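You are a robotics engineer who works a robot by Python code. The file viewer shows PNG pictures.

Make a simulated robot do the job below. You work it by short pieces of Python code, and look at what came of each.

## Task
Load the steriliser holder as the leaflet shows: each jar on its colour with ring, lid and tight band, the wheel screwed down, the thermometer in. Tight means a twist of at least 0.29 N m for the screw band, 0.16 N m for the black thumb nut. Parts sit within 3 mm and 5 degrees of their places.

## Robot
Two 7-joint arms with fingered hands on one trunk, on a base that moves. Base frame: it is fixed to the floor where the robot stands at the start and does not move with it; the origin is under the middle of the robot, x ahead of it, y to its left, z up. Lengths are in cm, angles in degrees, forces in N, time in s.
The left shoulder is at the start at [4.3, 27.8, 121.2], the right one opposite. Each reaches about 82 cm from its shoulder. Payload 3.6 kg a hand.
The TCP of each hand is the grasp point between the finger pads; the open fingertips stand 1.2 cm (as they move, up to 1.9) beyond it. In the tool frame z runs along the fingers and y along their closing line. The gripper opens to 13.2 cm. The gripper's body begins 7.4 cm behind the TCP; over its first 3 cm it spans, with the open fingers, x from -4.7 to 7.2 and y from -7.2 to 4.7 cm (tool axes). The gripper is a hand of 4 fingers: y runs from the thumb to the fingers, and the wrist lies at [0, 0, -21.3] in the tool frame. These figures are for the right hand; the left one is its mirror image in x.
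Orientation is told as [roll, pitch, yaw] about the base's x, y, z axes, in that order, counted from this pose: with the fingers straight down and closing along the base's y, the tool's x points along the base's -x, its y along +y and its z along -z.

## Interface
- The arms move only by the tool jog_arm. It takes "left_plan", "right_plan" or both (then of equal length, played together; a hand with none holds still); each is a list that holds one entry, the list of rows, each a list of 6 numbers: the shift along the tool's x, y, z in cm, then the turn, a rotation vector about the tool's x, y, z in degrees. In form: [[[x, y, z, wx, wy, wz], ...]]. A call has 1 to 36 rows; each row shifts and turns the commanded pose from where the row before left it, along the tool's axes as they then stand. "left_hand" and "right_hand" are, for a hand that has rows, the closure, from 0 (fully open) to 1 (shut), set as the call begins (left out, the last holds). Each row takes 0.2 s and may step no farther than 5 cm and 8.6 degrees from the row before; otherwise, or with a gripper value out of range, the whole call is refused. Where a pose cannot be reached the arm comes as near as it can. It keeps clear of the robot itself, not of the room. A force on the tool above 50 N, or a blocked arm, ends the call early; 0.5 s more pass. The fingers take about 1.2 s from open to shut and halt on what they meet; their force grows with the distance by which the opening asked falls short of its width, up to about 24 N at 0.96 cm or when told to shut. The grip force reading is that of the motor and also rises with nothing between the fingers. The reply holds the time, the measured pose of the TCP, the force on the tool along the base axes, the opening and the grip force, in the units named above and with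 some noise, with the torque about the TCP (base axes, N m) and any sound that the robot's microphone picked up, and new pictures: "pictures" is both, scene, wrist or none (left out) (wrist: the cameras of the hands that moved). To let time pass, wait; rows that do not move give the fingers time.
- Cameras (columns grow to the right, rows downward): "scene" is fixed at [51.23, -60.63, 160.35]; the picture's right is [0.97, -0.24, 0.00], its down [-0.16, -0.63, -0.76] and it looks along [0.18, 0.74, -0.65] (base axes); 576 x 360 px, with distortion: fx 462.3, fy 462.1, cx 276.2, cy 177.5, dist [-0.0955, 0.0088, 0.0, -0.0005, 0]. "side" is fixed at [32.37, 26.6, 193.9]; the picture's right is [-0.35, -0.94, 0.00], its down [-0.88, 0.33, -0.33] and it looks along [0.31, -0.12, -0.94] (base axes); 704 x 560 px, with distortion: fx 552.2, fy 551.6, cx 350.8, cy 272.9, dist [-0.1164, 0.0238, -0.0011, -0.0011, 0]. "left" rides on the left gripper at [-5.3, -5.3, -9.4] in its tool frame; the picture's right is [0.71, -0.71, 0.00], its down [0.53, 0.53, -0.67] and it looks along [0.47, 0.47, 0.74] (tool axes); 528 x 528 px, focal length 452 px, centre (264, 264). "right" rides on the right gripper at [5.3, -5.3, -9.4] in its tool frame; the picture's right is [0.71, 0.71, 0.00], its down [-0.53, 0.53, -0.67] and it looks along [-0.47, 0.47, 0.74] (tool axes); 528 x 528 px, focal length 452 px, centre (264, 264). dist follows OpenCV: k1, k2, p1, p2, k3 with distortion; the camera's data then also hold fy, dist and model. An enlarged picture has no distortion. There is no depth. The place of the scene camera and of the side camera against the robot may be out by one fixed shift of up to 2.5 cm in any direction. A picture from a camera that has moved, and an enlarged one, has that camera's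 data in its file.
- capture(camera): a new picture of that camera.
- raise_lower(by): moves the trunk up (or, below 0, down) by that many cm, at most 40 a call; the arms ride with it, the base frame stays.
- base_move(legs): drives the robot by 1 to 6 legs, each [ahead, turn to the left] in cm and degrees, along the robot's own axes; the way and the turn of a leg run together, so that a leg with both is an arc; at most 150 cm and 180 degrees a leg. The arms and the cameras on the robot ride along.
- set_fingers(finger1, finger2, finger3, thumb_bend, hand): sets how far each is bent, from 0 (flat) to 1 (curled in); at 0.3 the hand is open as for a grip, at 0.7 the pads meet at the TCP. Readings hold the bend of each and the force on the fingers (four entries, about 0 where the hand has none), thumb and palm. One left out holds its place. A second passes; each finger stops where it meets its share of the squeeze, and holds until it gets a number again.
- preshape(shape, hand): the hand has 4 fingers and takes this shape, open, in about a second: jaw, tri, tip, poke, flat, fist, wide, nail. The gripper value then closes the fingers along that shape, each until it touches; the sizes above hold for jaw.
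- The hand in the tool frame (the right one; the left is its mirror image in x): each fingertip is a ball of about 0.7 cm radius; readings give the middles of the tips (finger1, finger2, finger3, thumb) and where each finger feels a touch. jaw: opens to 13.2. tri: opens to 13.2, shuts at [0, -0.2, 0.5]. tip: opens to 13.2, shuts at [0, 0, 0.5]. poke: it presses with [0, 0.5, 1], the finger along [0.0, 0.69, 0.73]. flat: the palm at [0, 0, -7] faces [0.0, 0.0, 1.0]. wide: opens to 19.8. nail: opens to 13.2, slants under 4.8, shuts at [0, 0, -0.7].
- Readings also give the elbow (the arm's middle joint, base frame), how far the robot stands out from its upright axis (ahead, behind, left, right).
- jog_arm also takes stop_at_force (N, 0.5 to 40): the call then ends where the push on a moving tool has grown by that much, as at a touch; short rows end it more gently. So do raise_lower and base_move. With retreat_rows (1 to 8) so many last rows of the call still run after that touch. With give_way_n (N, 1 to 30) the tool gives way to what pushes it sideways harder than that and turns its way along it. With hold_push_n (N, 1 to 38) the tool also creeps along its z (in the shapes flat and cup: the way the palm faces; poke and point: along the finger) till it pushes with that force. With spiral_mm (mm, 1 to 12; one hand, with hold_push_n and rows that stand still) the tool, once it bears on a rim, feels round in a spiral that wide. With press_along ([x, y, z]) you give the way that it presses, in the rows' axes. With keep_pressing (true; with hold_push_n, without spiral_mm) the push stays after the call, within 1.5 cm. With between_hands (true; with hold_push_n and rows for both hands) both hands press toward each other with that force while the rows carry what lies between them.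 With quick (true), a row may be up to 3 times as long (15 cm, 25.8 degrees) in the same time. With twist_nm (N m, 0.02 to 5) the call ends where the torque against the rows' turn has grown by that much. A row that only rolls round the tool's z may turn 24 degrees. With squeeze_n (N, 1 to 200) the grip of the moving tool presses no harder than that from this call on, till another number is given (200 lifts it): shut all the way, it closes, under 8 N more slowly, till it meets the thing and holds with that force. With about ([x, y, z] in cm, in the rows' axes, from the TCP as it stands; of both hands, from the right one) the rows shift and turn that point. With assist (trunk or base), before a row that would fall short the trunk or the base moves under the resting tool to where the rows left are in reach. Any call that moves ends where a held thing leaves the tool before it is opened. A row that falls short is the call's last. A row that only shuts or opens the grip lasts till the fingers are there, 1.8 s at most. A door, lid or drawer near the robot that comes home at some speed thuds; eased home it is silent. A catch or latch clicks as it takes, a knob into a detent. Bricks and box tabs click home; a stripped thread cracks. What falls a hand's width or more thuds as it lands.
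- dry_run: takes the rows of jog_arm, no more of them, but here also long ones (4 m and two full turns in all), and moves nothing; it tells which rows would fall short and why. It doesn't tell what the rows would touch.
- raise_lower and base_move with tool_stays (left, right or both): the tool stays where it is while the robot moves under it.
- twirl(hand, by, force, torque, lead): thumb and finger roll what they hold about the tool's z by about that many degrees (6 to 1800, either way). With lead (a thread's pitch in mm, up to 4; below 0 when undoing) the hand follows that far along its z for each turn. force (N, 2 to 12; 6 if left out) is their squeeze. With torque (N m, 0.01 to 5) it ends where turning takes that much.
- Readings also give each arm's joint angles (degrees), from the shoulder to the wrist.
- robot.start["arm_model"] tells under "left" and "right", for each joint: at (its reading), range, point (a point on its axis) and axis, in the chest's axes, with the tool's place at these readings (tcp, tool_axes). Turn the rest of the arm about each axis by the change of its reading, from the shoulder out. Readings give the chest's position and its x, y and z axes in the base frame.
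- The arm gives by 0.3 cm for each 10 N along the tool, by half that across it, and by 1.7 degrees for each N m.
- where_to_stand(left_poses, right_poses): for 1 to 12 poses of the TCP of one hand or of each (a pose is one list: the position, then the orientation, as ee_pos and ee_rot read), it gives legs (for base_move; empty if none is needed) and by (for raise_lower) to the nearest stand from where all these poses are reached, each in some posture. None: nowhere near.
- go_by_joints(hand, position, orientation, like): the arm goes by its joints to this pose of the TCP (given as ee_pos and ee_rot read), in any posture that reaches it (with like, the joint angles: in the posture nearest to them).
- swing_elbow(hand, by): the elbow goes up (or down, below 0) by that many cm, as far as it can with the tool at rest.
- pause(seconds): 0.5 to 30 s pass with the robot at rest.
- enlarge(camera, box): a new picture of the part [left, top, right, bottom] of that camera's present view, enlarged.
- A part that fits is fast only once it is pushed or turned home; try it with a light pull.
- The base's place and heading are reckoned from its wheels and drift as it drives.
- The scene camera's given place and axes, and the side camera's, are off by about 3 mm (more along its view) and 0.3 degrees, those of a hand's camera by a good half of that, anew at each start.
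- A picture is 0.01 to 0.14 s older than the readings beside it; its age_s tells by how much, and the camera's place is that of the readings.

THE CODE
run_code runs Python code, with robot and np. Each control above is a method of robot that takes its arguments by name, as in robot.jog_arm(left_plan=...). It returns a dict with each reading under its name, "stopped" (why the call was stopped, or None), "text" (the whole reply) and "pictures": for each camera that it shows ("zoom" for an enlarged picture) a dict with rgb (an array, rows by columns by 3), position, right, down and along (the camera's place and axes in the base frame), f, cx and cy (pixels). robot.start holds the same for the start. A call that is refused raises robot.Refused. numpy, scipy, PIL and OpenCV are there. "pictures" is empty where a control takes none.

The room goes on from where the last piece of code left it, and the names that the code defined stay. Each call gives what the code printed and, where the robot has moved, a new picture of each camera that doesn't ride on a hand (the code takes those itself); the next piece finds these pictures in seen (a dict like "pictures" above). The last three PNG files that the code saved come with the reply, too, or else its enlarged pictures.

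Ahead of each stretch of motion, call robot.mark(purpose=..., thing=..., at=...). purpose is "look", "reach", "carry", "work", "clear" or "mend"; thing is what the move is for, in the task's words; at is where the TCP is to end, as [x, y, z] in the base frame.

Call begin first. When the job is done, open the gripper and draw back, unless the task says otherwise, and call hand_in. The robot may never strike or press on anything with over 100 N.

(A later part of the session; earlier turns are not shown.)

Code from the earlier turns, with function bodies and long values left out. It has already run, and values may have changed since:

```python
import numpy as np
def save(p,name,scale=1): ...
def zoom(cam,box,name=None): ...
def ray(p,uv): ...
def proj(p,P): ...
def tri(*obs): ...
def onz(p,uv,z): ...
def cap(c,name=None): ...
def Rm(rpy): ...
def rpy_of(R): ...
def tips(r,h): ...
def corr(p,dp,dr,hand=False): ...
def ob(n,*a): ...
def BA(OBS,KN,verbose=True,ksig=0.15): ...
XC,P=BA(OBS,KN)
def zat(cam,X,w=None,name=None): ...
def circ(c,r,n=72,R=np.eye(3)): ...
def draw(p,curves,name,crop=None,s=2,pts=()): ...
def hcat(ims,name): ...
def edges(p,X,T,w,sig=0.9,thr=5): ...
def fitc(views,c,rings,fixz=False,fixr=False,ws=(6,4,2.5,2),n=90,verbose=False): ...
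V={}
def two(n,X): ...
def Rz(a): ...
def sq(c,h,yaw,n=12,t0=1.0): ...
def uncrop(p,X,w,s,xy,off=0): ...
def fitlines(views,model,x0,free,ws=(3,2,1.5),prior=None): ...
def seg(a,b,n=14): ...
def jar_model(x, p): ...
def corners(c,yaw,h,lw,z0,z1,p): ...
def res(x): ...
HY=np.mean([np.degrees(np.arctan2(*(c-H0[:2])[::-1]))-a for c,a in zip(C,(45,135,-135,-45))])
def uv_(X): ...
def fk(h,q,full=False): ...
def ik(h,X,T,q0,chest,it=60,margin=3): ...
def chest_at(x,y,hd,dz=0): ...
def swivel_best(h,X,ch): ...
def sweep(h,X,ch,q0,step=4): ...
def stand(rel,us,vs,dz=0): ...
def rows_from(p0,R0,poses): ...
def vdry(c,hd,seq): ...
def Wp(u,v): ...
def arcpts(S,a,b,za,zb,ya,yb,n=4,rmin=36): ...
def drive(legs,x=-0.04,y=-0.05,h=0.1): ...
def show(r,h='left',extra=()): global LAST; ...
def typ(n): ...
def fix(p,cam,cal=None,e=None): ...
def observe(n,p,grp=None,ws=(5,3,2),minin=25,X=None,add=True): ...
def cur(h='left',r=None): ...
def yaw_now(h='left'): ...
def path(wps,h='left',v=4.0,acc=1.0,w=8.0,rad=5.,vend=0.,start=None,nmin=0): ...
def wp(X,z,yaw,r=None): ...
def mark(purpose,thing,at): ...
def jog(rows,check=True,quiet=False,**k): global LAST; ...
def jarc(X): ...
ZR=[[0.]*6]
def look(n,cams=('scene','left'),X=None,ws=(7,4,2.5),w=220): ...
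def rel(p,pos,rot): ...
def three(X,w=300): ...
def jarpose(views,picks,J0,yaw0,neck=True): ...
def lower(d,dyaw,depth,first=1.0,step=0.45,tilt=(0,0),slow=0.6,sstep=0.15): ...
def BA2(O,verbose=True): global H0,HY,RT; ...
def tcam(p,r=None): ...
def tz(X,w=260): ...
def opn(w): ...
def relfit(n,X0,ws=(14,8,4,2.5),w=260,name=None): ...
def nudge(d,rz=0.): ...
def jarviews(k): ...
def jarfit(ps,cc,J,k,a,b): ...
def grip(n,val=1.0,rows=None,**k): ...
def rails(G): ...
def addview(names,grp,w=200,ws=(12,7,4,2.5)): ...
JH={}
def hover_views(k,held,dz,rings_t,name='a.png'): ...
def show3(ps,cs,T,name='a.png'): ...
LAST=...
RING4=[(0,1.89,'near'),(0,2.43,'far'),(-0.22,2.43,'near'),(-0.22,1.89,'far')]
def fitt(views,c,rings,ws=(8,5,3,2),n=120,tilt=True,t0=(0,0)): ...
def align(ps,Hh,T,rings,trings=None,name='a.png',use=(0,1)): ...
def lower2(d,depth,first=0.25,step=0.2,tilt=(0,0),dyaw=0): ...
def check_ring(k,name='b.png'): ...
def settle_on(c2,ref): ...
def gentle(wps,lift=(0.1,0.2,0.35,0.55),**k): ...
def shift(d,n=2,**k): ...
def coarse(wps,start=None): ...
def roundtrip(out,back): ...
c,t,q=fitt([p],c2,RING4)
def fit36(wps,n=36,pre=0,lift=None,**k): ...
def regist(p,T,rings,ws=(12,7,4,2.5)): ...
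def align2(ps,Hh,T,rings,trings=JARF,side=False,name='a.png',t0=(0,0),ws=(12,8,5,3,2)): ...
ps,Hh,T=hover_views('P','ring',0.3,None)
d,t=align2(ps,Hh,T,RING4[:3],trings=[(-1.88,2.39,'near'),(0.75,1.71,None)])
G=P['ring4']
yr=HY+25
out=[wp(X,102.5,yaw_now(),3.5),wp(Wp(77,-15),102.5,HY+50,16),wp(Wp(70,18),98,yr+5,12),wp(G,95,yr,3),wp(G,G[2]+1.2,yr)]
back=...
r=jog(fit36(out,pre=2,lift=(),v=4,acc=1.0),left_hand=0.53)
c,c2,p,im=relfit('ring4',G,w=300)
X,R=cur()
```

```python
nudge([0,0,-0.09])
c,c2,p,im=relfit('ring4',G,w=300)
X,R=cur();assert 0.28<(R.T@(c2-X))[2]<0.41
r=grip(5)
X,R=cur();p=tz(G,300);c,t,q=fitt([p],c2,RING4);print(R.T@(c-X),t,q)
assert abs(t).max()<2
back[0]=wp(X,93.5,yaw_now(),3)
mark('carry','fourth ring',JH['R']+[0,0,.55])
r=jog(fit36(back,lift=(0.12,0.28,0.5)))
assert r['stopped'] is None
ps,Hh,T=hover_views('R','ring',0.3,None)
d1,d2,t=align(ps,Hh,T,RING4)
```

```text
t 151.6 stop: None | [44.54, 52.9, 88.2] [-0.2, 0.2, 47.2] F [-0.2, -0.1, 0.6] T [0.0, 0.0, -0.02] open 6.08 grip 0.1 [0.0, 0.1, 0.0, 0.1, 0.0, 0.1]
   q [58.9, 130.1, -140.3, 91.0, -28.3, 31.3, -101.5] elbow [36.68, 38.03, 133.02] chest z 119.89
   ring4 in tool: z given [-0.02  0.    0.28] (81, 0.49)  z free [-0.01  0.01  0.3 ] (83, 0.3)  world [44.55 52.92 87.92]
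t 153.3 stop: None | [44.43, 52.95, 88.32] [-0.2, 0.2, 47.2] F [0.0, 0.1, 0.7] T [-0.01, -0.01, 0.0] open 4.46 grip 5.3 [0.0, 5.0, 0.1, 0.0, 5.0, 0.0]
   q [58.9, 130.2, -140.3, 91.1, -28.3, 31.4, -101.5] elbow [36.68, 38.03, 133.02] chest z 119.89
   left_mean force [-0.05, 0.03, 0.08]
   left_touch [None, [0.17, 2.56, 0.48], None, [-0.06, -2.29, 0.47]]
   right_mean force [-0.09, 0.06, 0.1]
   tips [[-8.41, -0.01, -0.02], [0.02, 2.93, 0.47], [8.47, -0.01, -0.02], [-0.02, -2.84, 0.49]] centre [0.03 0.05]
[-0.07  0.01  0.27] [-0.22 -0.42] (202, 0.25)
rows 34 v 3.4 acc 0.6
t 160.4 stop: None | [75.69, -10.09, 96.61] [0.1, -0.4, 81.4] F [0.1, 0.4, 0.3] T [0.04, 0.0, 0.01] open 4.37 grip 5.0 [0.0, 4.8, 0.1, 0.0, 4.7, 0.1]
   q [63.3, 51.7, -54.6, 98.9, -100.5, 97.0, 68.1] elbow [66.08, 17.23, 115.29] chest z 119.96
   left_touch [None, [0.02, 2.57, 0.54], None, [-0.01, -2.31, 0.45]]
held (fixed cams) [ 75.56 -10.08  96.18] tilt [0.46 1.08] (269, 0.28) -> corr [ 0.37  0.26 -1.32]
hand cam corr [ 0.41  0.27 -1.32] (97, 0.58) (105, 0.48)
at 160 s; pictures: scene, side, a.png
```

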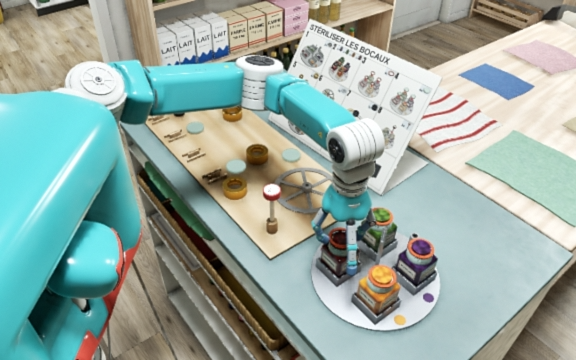

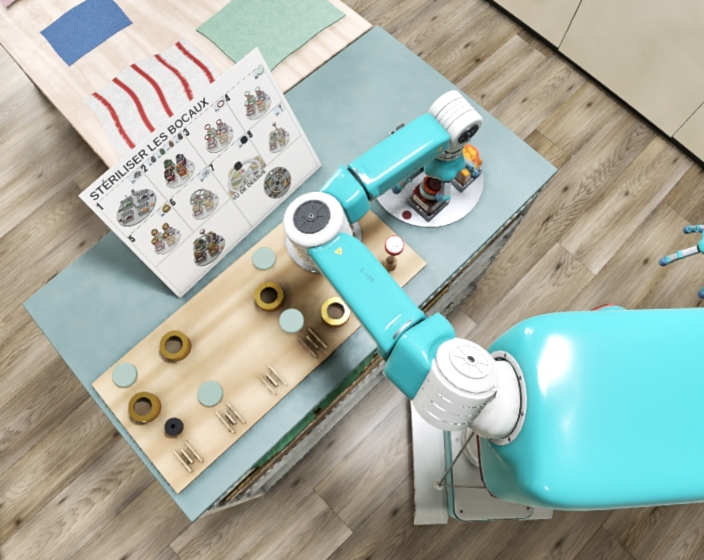

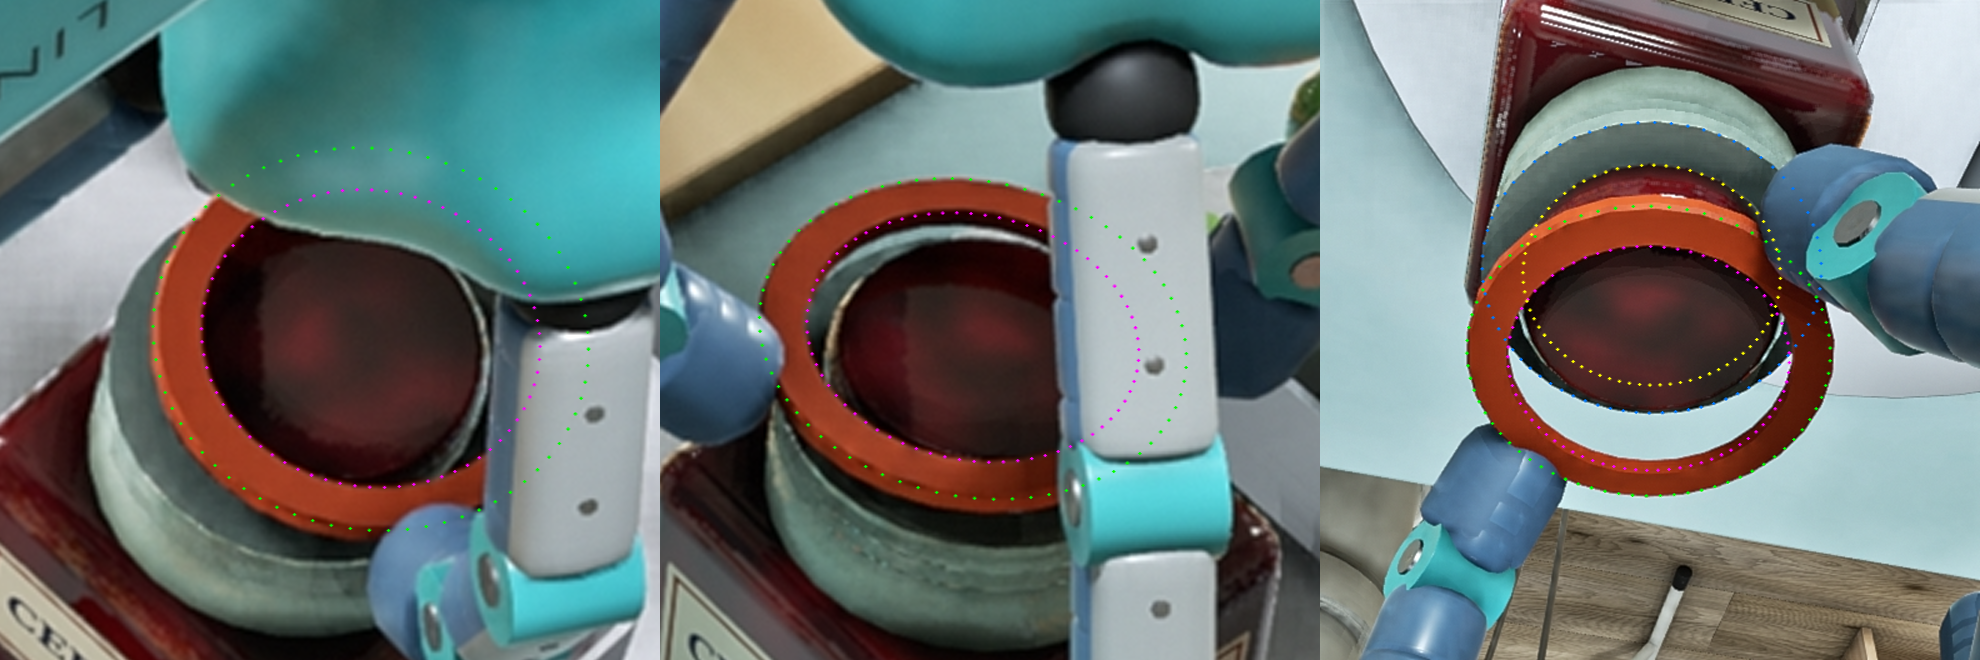

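```python
d=(d1+d2)/2
r=shift([d[0],d[1],-0.1])
ps,Hh,T=hover_views('R','ring',0.4,None)
d1,d2,t=align(ps,Hh,T,RING4);d=(d1+d2)/2
assert np.linalg.norm(d[:2])<0.2
r=jog(lower2(d,-d[2]-0.31,first=0.12),stop_at_force=3)
ps,Hh,T=hover_views('R','ring',0.3,None)
c,t,q=fitt(ps[:2],T+[0,0,0.32],RING4[:3],ws=(7,5,3,2));print(c-T,t,q)
show3(ps,[circ(c,2.43),circ(c,1.89)],T)
```

```text
t 161.1 stop: None | [76.16, -9.9, 96.49] [0.1, -0.4, 81.5] F [-0.6, 0.0, 0.1] T [0.04, 0.02, -0.03] open 4.37 grip 4.7 [0.0, 4.8, 0.0, 0.0, 4.9, 0.0]
   q [63.2, 51.9, -54.6, 98.1, -100.6, 96.8, 67.2] elbow [66.13, 17.29, 115.28] chest z 119.96
   left_touch [None, [-0.04, 2.47, 0.45], None, [0.05, -2.31, 0.47]]
held (fixed cams) [75.92 -9.82 96.04] tilt [0.35 0.95] (259, 0.27) -> corr [ 0.02  0.01 -1.19]
hand cam corr [ 0.05 -0.   -1.19] (91, 0.6) (80, 0.56)
t 162.6 stop: None | [76.02, -9.65, 95.73] [0.1, -0.4, 81.4] F [0.6, 0.0, 0.3] T [-0.02, 0.0, -0.01] open 4.36 grip 5.1 [0.1, 4.7, 0.0, 0.1, 4.8, 0.0]
   q [62.5, 51.7, -55.1, 98.0, -101.3, 96.0, 67.0] elbow [66.41, 17.38, 114.91] chest z 119.96
   left_touch [None, [-0.01, 2.51, 0.48], None, [-0.05, -2.32, 0.5]]
[0.04 0.07 0.23] [1.45 1.99] (161, 0.33)
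at 163 s; pictures: scene, side, a.png
```

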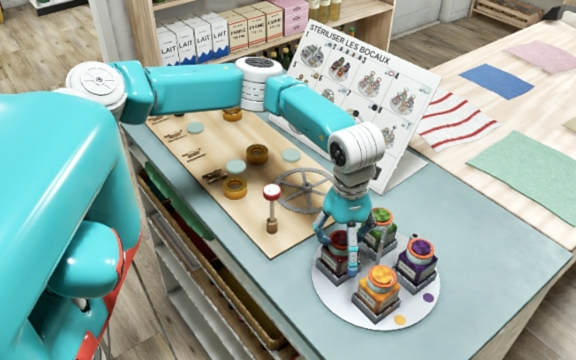

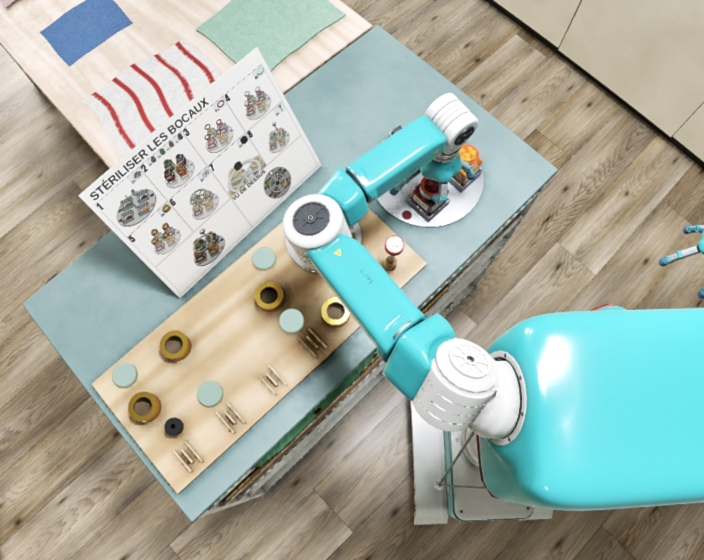

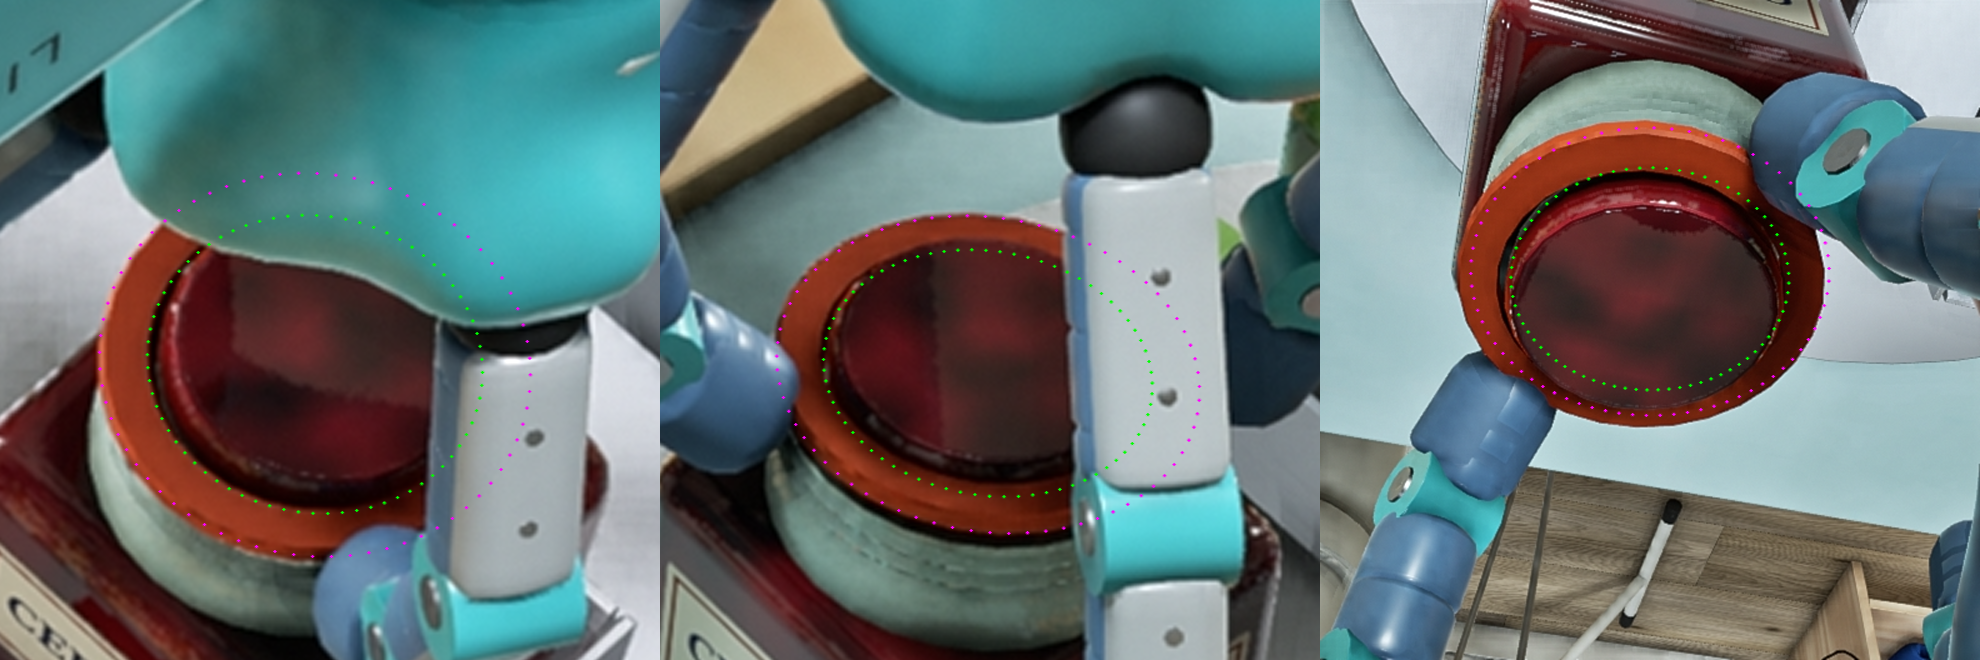

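```python
for n in ['lid1','lid2','lid3','lid4','band1','band2','band3','band4','nut','thermo','hub']: print(n,uv_(P[n]),end='; ')
X,R=cur();G=P['lid2'];yl=HY+45
out=[wp(X,102.5,yaw_now(),3.5),wp(Wp(74,-20),102.5,HY+52,8),wp(G,98,yl,4),wp(G,94,yl)]
mark('reach','first lid',G+[0,0,.5])
r=jog(ZR*2+path(out),left_hand=0.53)
r=robot.preshape(shape='jaw',hand='left');show(r);print(r['left_fingertips'])
check_ring('R')
p=tz(G,240);draw(p,[circ(G,2.45),circ(G-[0,0,.6],2.45)],'a.png',None,2)
```

```text
lid1 [67.28  1.12 87.47]; lid2 [81.15 -3.51 87.45]; lid3 [67.27 22.13 87.45]; lid4 [81.62 32.35 87.46]; band1 [62.31 -6.33 89.25]; band2 [73.76  1.11 89.25]; band3 [78.9  21.19 89.26]; band4 [73.57 32.95 89.28]; nut [66.87 31.02 88.76]; thermo [ 62.13 -21.44  98.66]; hub [ 76.32 -15.75  88.3 ]; t 167.6 stop: None | [76.76, 26.88, 93.84] [0.3, 0.2, 67.1] F [-0.3, 0.6, 0.2] T [-0.01, 0.0, 0.02] open 6.14 grip 0.1 [0.2, 0.0, 0.0, 0.0, 0.1, 0.0]
   q [26.8, 99.4, -44.6, 95.2, -80.8, 70.1, 3.2] elbow [50.93, 36.24, 124.73] chest z 119.96
t 168.5 stop: None | [76.76, 26.85, 93.87] [0.3, 0.2, 67.1] F [0.5, -0.5, -1.1] T [0.0, 0.01, -0.03] open 12.63 grip 0.0 [0.0, 0.0, 0.0, 0.0, 0.0, 0.1]
   q [26.8, 99.4, -44.6, 95.3, -80.8, 70.2, 3.2] elbow [50.93, 36.24, 124.73] chest z 119.96
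[[-7.4, 0.06, 0.38], [-0.03, 7.16, 0.6], [7.45, -0.02, 0.53], [0.04, -7.12, 0.62]]
ring on R [0.03 0.07 0.29] tilt [-0.1   0.17] (310, 0.26)
at 169 s; pictures: scene, side, b.png, a.png
```

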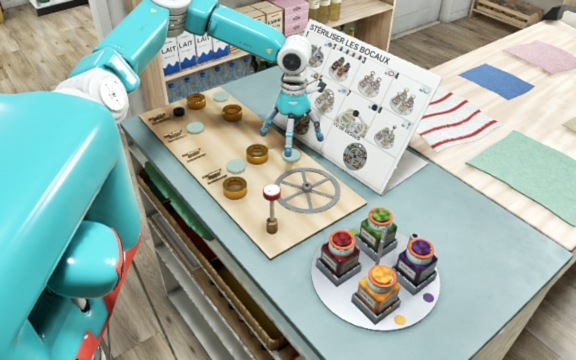

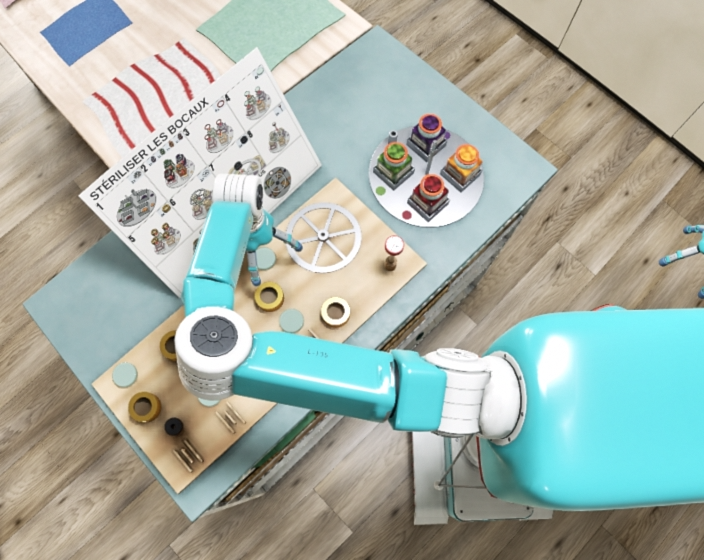

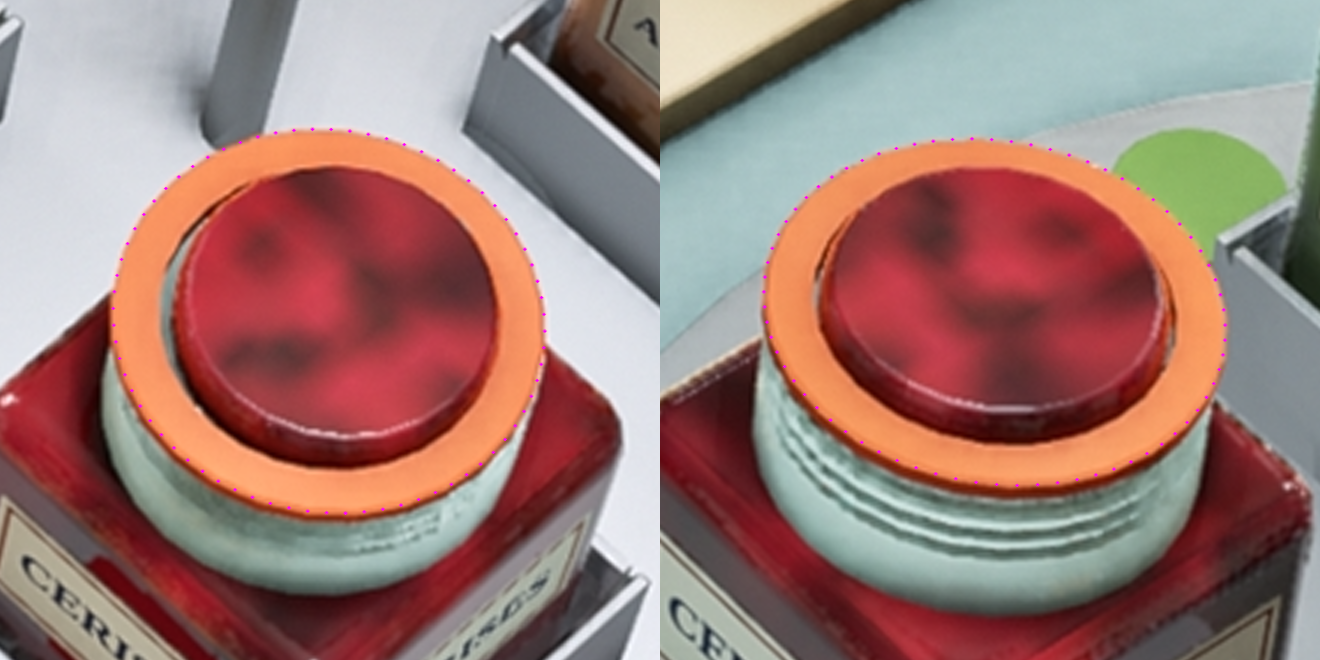

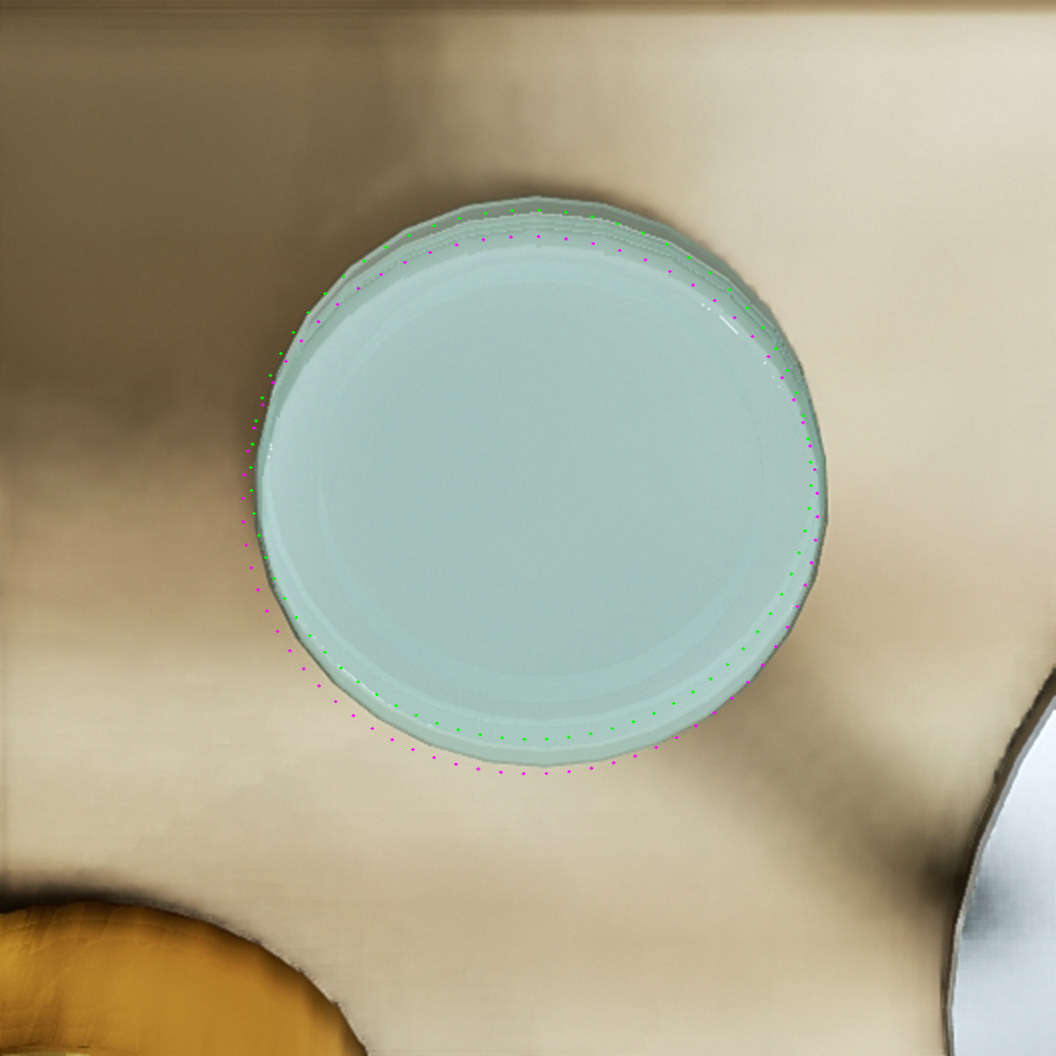

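```python
vs=[fix(v,v['cam']) for v in V['lid2']]
for h in (0.5,0.6,0.7,0.8):
    print(h,fitc(vs,G+[0,0,h-0.6],[(0,2.45,'far'),(-h,2.45,'near')],ws=(3,2)),fitc([p],G+[0,0,h-0.6],[(0,2.45,'far'),(-h,2.45,'near')],fixz=True,ws=(10,6,3,2)))
print('board',P['band2'][2]-2.45,P['ring1'][2]-1.07)
```

```text
0.5 (array([76.64, 26.96, 87.3 ]), array([2.48, 2.44]), (136, 0.36)) (array([76.7 , 26.9 , 87.35]), array([2.47, 2.49]), (68, 0.57))
0.6 (array([76.63, 26.96, 87.42]), array([2.45, 2.44]), (133, 0.25)) (array([76.73, 26.91, 87.45]), array([2.45, 2.45]), (69, 0.45))
0.7 (array([76.62, 26.95, 87.53]), array([2.42, 2.44]), (142, 0.26)) (array([76.71, 26.9 , 87.55]), array([2.37, 2.47]), (73, 0.5))
0.8 (array([76.62, 26.94, 87.62]), array([2.39, 2.43]), (161, 0.27)) (array([76.75, 26.91, 87.65]), array([2.35, 2.44]), (79, 0.28))
board 86.8038134042375 86.8541969667731
at 169 s; pictures: none, as the robot has not moved
```

```python
LIDF=[(0,2.37,'far'),(-0.8,2.44,'near')]
def lidfit(G,w=300,name=None):
    X,R=cur();G=np.r_[G[:2],87.63];p=tz(G,w)
    c,_,q=fitc([p],G,LIDF,fixz=True,fixr=True,ws=(14,8,4,2.5));c2,_,q2=fitc([p],c,LIDF,fixr=True,ws=(4,2.5))
    print('   lid in tool: z given',R.T@(c-X),q,' z free',R.T@(c2-X),q2)
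    im=draw(p,[circ(c2+[0,0,g[0]],g[1]) for g in LIDF],name,None,1.5);return c,c2,im
c,c2,im=lidfit(G,240);t=(c+c2)/2
r=jog(path([wp(t,t[2]+1.2,yl)],v=1.4,acc=0.5),left_hand=0.545)
c,c2,im=lidfit(G)
X,R=cur();d=c2-X;d=d-R@[-0.04,0,0]
r=jog(lower2(d,-d[2]-0.41+0.25,first=0.3,step=0.12),stop_at_force=2.5)
c,c2,im=lidfit(G,name='a.png')
```

```text
lid in tool: z given [-0.07 -0.    6.24] (69, 0.58)  z free [-0.06  0.02  6.3 ] (72, 0.42)
t 170.4 stop: None | [76.69, 26.84, 88.65] [-0.2, 0.2, 66.7] F [-0.9, -0.1, 1.1] T [0.03, 0.02, 0.0] open 5.94 grip 0.1 [0.0, 0.1, 0.1, 0.1, 0.1, 0.0]
   q [24.3, 94.2, -46.9, 93.0, -85.5, 65.3, 3.5] elbow [51.74, 36.38, 121.7] chest z 119.96
   lid in tool: z given [-0.08  0.07  1.02] (64, 0.49)  z free [-0.09  0.05  0.97] (70, 0.39)
t 172.3 stop: stopped in row 7 (left hand): the force on the tool changed by as much as was asked; the commanded pose now lies on the row's line, as far along as the tool got | [76.68, 26.93, 88.23] [-0.3, 0.1, 66.7] F [0.6, -0.1, 1.7] T [0.02, -0.01, -0.04] open 5.98 grip 0.1 [0.8, 0.4, 0.7, 0.0, 0.0, 0.0]
   q [24.1, 93.7, -47.0, 92.6, -85.8, 64.8, 3.3] elbow [51.89, 36.32, 121.64] chest z 119.96
   left_touch [[-3.73, 0.1, 1.33], [-0.12, 3.72, 1.31], [3.68, 0.08, 1.34], None]
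   lid in tool: z given [0.04 0.06 0.6 ] (52, 0.68)  z free [0.01 0.02 0.51] (71, 0.42)
at 172 s; pictures: scene, side, a.png
```

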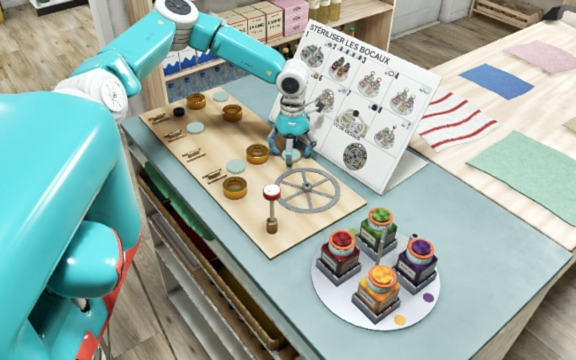

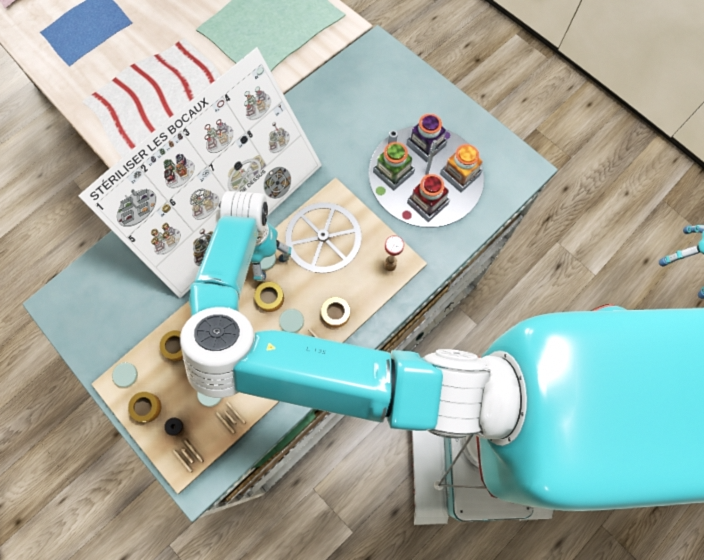

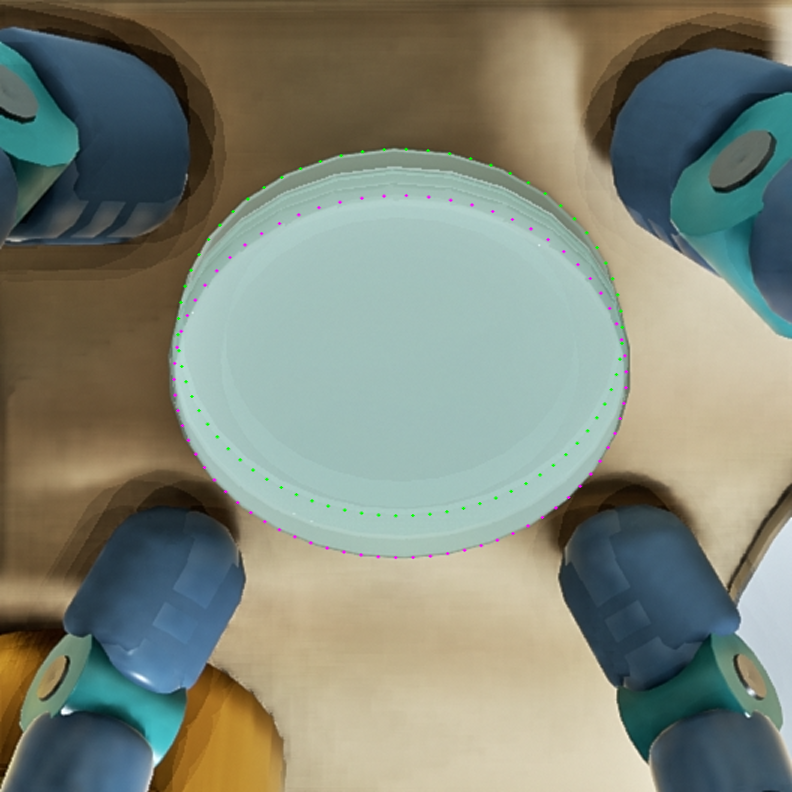

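```python
r=grip(5,hold_push_n=5)
c,c2,im0=lidfit(G)
r=jog([[0,0,-0.1,0,0,0],[0,0,-0.15,0,0,0],[0,0,-0.2,0,0,0],[0,0,-0.25,0,0,0],[0,0,-0.2,0,0,0]],check=False);print(r['left_fingertips'])
X,R=cur();p=tz(X+R@[0,0,.5],300);c,t,q=fitt([p],X+R@[0,0,.5],LIDF,ws=(12,8,5,3,2));print(R.T@(c-X),t,q)
im=draw(p,[circ(c+[0,0,g[0]],g[1]) for g in LIDF],None,None,1.5)
hcat([im0,im],'a.png');draw(zat('scene',G),[circ(c,2.37)],'b.png',(G,130),3)
```

```text
t 174.1 stop: None | [76.65, 26.93, 88.18] [-0.2, 0.1, 66.7] F [-0.6, 1.6, 4.8] T [-0.01, 0.04, -0.03] open 4.25 grip 5.2 [5.4, 6.2, 7.2, 0.0, 5.3, 0.1]
   q [24.1, 93.6, -47.1, 92.5, -85.9, 64.9, 3.3] elbow [51.72, 36.29, 121.49] chest z 120.02
   left_mean force [0.01, 1.14, 4.14]
   left_touch [[-2.49, 0.06, 0.57], [0.01, 2.51, 0.6], [2.37, -0.03, 0.75], [-0.01, -2.38, 0.49]]
   right_mean force [0.18, 0.04, 0.13]
   tips [[-2.76, 0.05, 0.47], [-0.06, 2.9, 0.58], [2.85, 0.02, 0.49], [0.04, -2.68, 0.51]] centre [0.05 0.11]
   lid in tool: z given [0.01 0.1  0.55] (34, 0.97)  z free [-0.02  0.06  0.47] (53, 0.5)
t 175.5 stop: None | [76.61, 26.91, 88.86] [-0.2, 0.2, 66.7] F [0.4, -0.3, -0.7] T [0.02, 0.04, 0.01] open 4.22 grip 5.6 [4.5, 4.9, 4.4, 0.0, 4.6, 0.0]
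   q [24.3, 94.4, -46.7, 93.0, -85.2, 65.4, 3.3] elbow [51.91, 36.19, 122.0] chest z 120.01
   left_touch [[-2.25, 0.0, 0.48], [0.04, 2.4, 0.63], [2.26, -0.06, 0.74], [-0.03, -2.25, 0.73]]
[[-2.76, 0.05, 0.47], [-0.06, 2.9, 0.58], [2.85, 0.02, 0.49], [0.04, -2.68, 0.51]]
[0.01 0.05 0.58] [1.98 0.86] (69, 0.34)
at 176 s; pictures: scene, side, a.png, b.png
```

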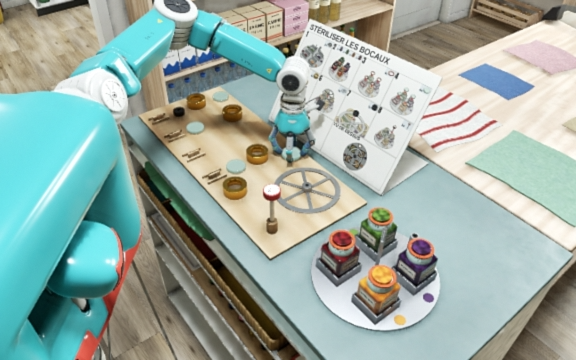

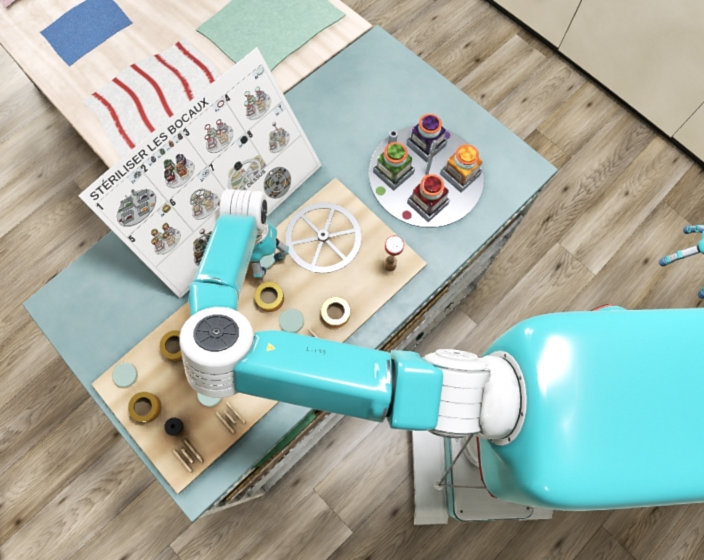

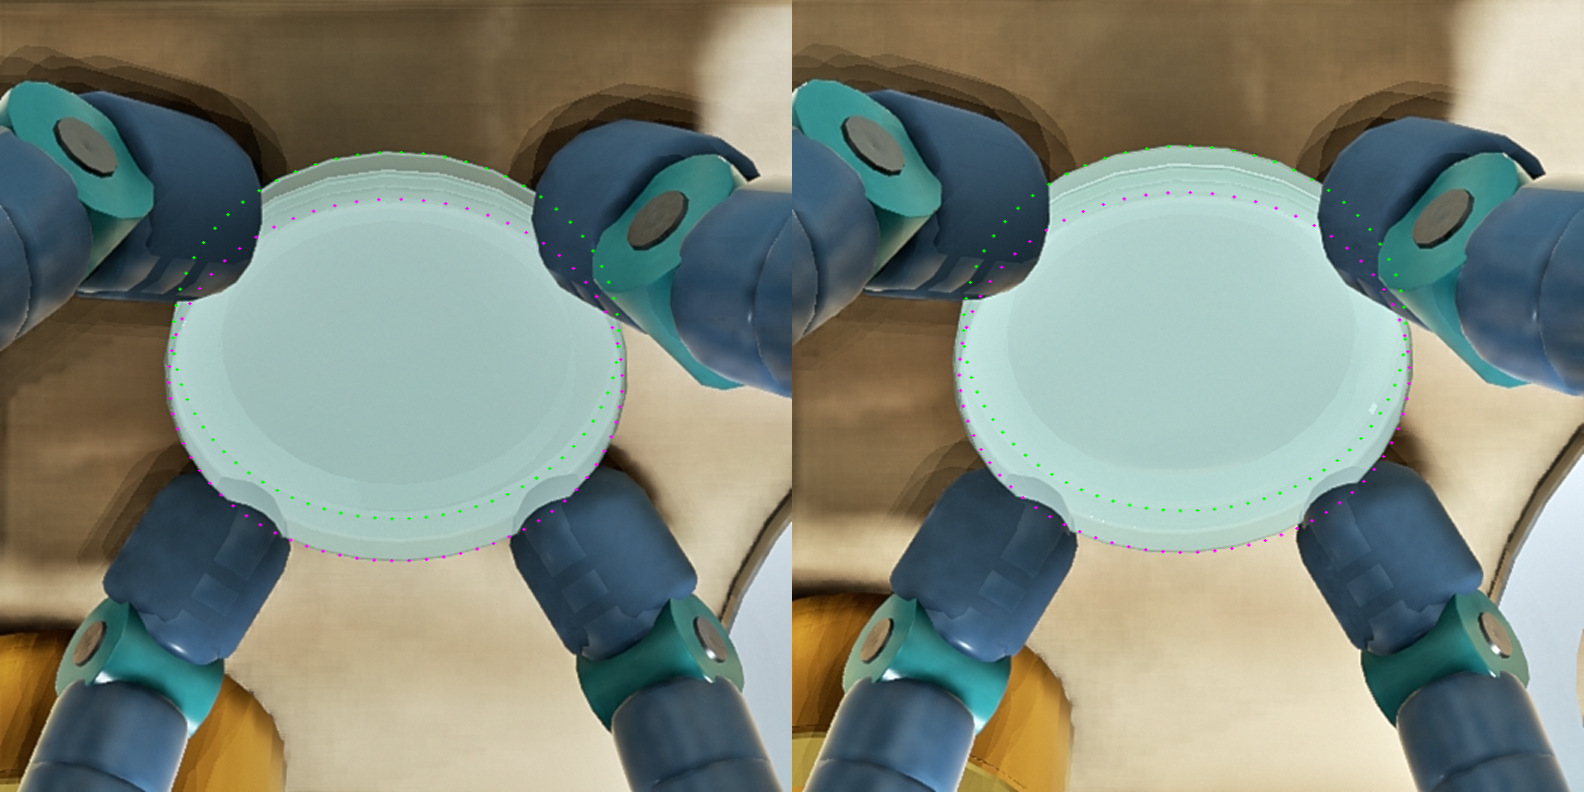

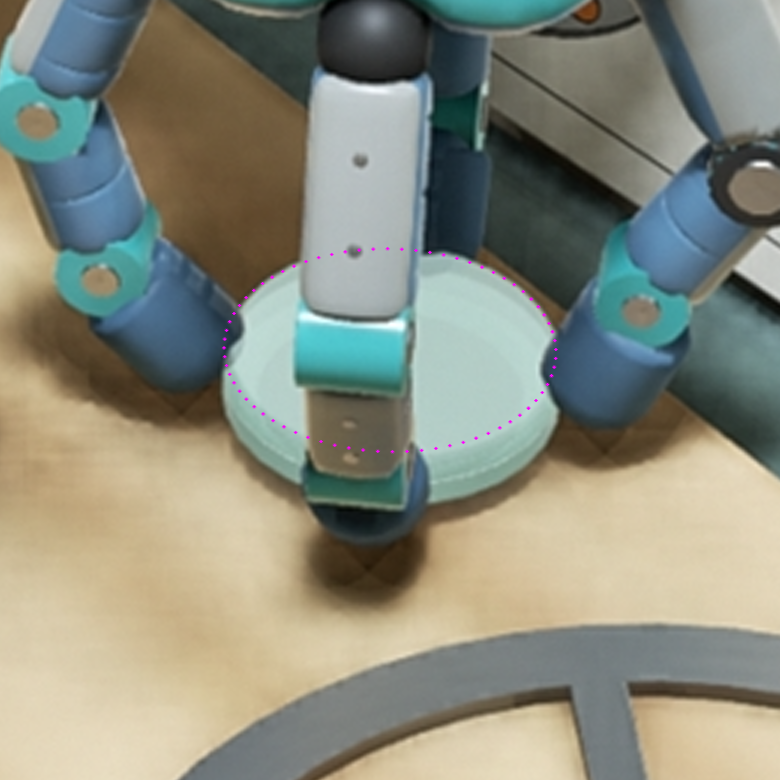

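```python
p0=tz(X+R@[0,0,.5],300)
r=robot.pause(seconds=1.2);show(r);print(r['left_fingertips'])
X,R=cur();p=tz(X+R@[0,0,.5],300);c,t,q=fitt([p],c,LIDF,ws=(8,5,3,2));print(R.T@(c-X),t,q)
hcat([draw(p0,[],None,None,1.5),draw(p,[circ(c+[0,0,g[0]],g[1]) for g in LIDF],None,None,1.5)],'a.png')
```

```text
t 176.7 stop: None | [76.61, 26.94, 88.85] [-0.2, 0.2, 66.7] F [0.4, 0.7, -0.7] T [-0.01, 0.01, 0.0] open 4.11 grip 5.0 [4.2, 4.6, 4.6, 0.1, 4.6, 0.1]
   q [24.3, 94.4, -46.7, 93.0, -85.2, 65.4, 3.3] elbow [51.91, 36.19, 122.0] chest z 120.01
   left_mean force [-0.05, 0.08, -0.39]
   left_touch [[-2.42, -0.01, 0.72], [0.04, 2.39, 0.71], [2.34, -0.01, 0.63], [0.0, -2.3, 0.7]]
   right_mean force [-0.15, 0.17, -0.17]
[[-2.75, 0.03, 0.57], [0.0, 2.86, 0.56], [2.85, 0.02, 0.49], [0.04, -2.68, 0.51]]
[-0.01  0.05  0.61] [ 0.28 -0.54] (71, 0.28)
at 177 s; pictures: scene, side, a.png
```

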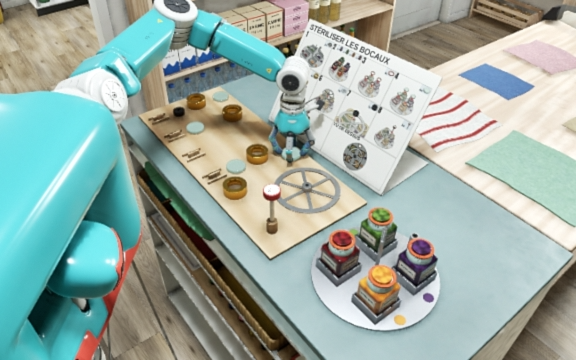

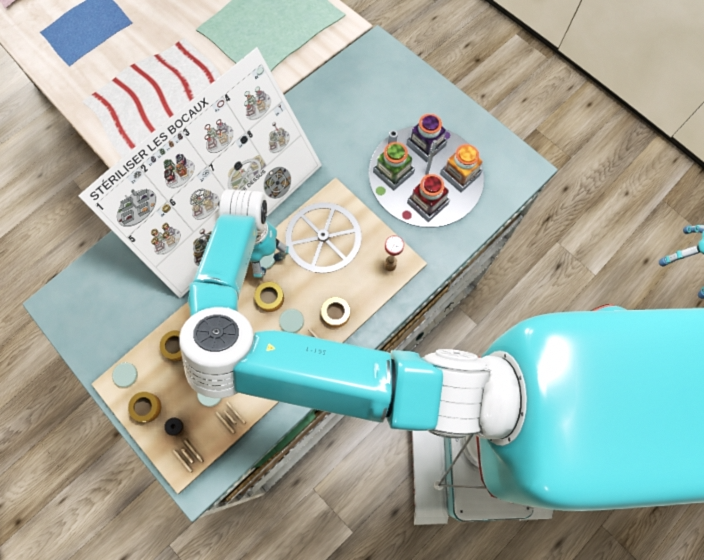

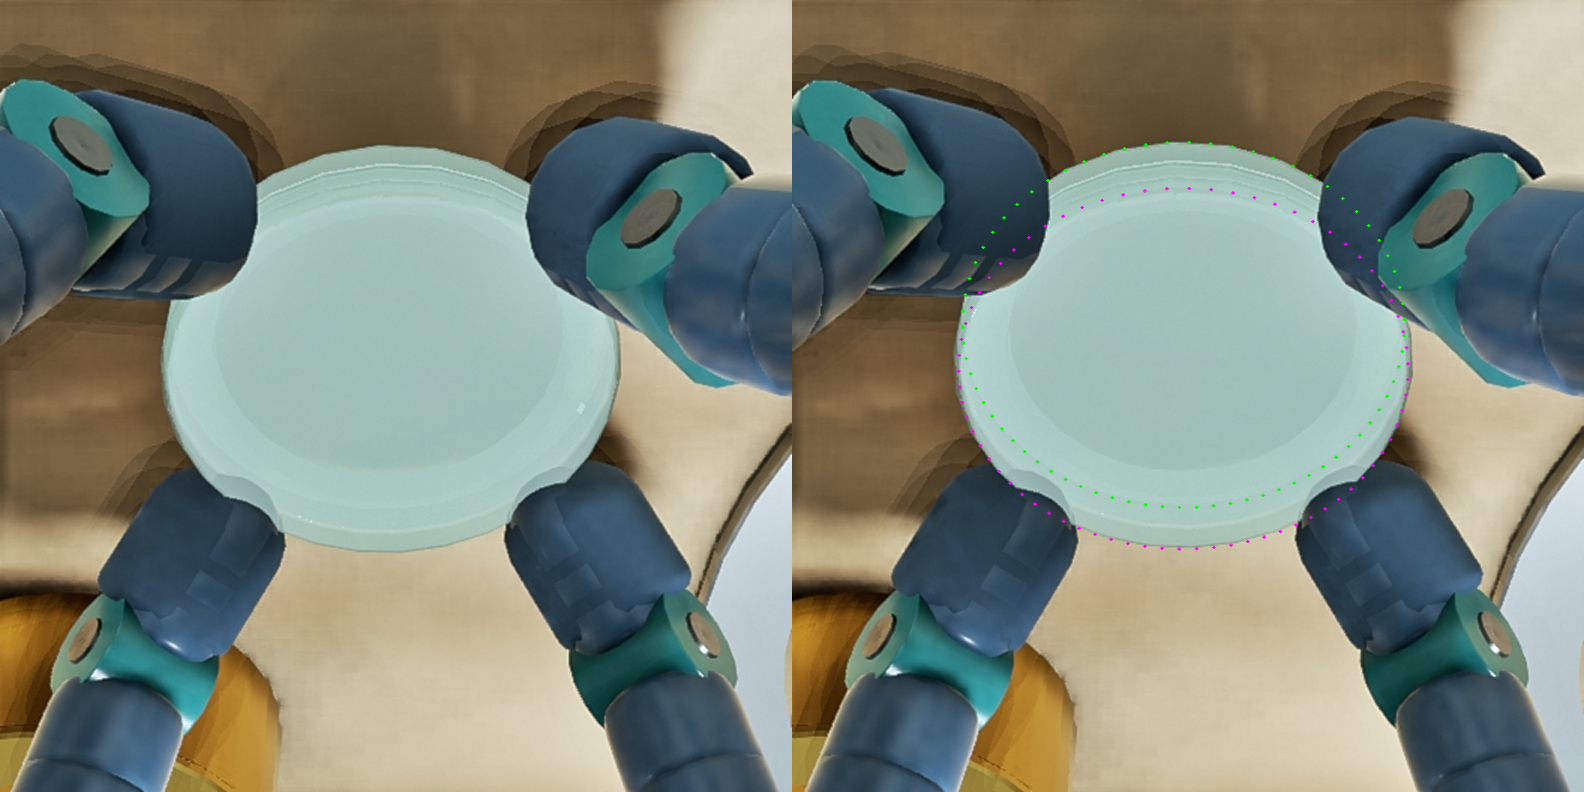

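```python
def heldlid(name=None):
    X,R=cur();p=tz(X+R@[0,0,.55],300);c,t,q=fitt([p],X+R@[0,0,.6],LIDF,ws=(10,7,5,3,2),tilt=False,n=240);print('   held lid in tool',(R.T@(c-X)).round(3).tolist(),q,LAST['clock'])
    if name: draw(p,[circ(c+[0,0,g[0]],g[1]) for g in LIDF],name,None,1.5)
    return R.T@(c-X)
heldlid()
r=jog(ZR*2,check=False,squeeze_n=2);heldlid()
r=robot.pause(seconds=1.5);show(r);heldlid('a.png')
```

```text
held lid in tool [-0.002, 0.064, 0.648] (138, 0.26) 176.7
t 177.6 stop: None | [76.61, 26.93, 88.85] [-0.2, 0.2, 66.7] F [-0.5, -0.8, -0.4] T [-0.02, 0.0, -0.03] open 4.08 grip 2.2 [2.2, 2.8, 2.5, 0.0, 3.0, 0.1]
   q [24.3, 94.4, -46.7, 93.0, -85.2, 65.4, 3.3] elbow [51.91, 36.19, 122.0] chest z 120.01
   left_mean force [0.08, 0.26, -0.23]
   left_touch [[-2.43, -0.07, 0.54], [-0.04, 2.38, 0.69], [2.34, 0.03, 0.7], [-0.03, -2.37, 0.69]]
   right_mean force [-0.24, -0.08, 0.29]
   held lid in tool [0.001, 0.075, 0.657] (143, 0.45) 177.6
t 179.1 stop: None | [76.61, 26.94, 88.84] [-0.2, 0.2, 66.7] F [0.8, 0.5, -0.2] T [-0.02, 0.0, -0.02] open 4.14 grip 1.9 [1.8, 2.6, 1.9, 0.0, 2.4, 0.1]
   q [24.3, 94.4, -46.7, 93.0, -85.2, 65.4, 3.3] elbow [51.91, 36.19, 122.0] chest z 120.01
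   left_mean force [-0.16, -0.08, -0.24]
   left_touch [[-2.38, 0.0, 0.59], [0.05, 2.36, 0.56], [2.21, 0.06, 0.68], [0.02, -2.3, 0.66]]
   right_mean force [0.05, 0.15, -0.14]
   held lid in tool [-0.014, 0.053, 0.614] (144, 0.51) 179.1
at 179 s; pictures: scene, side, a.png
```

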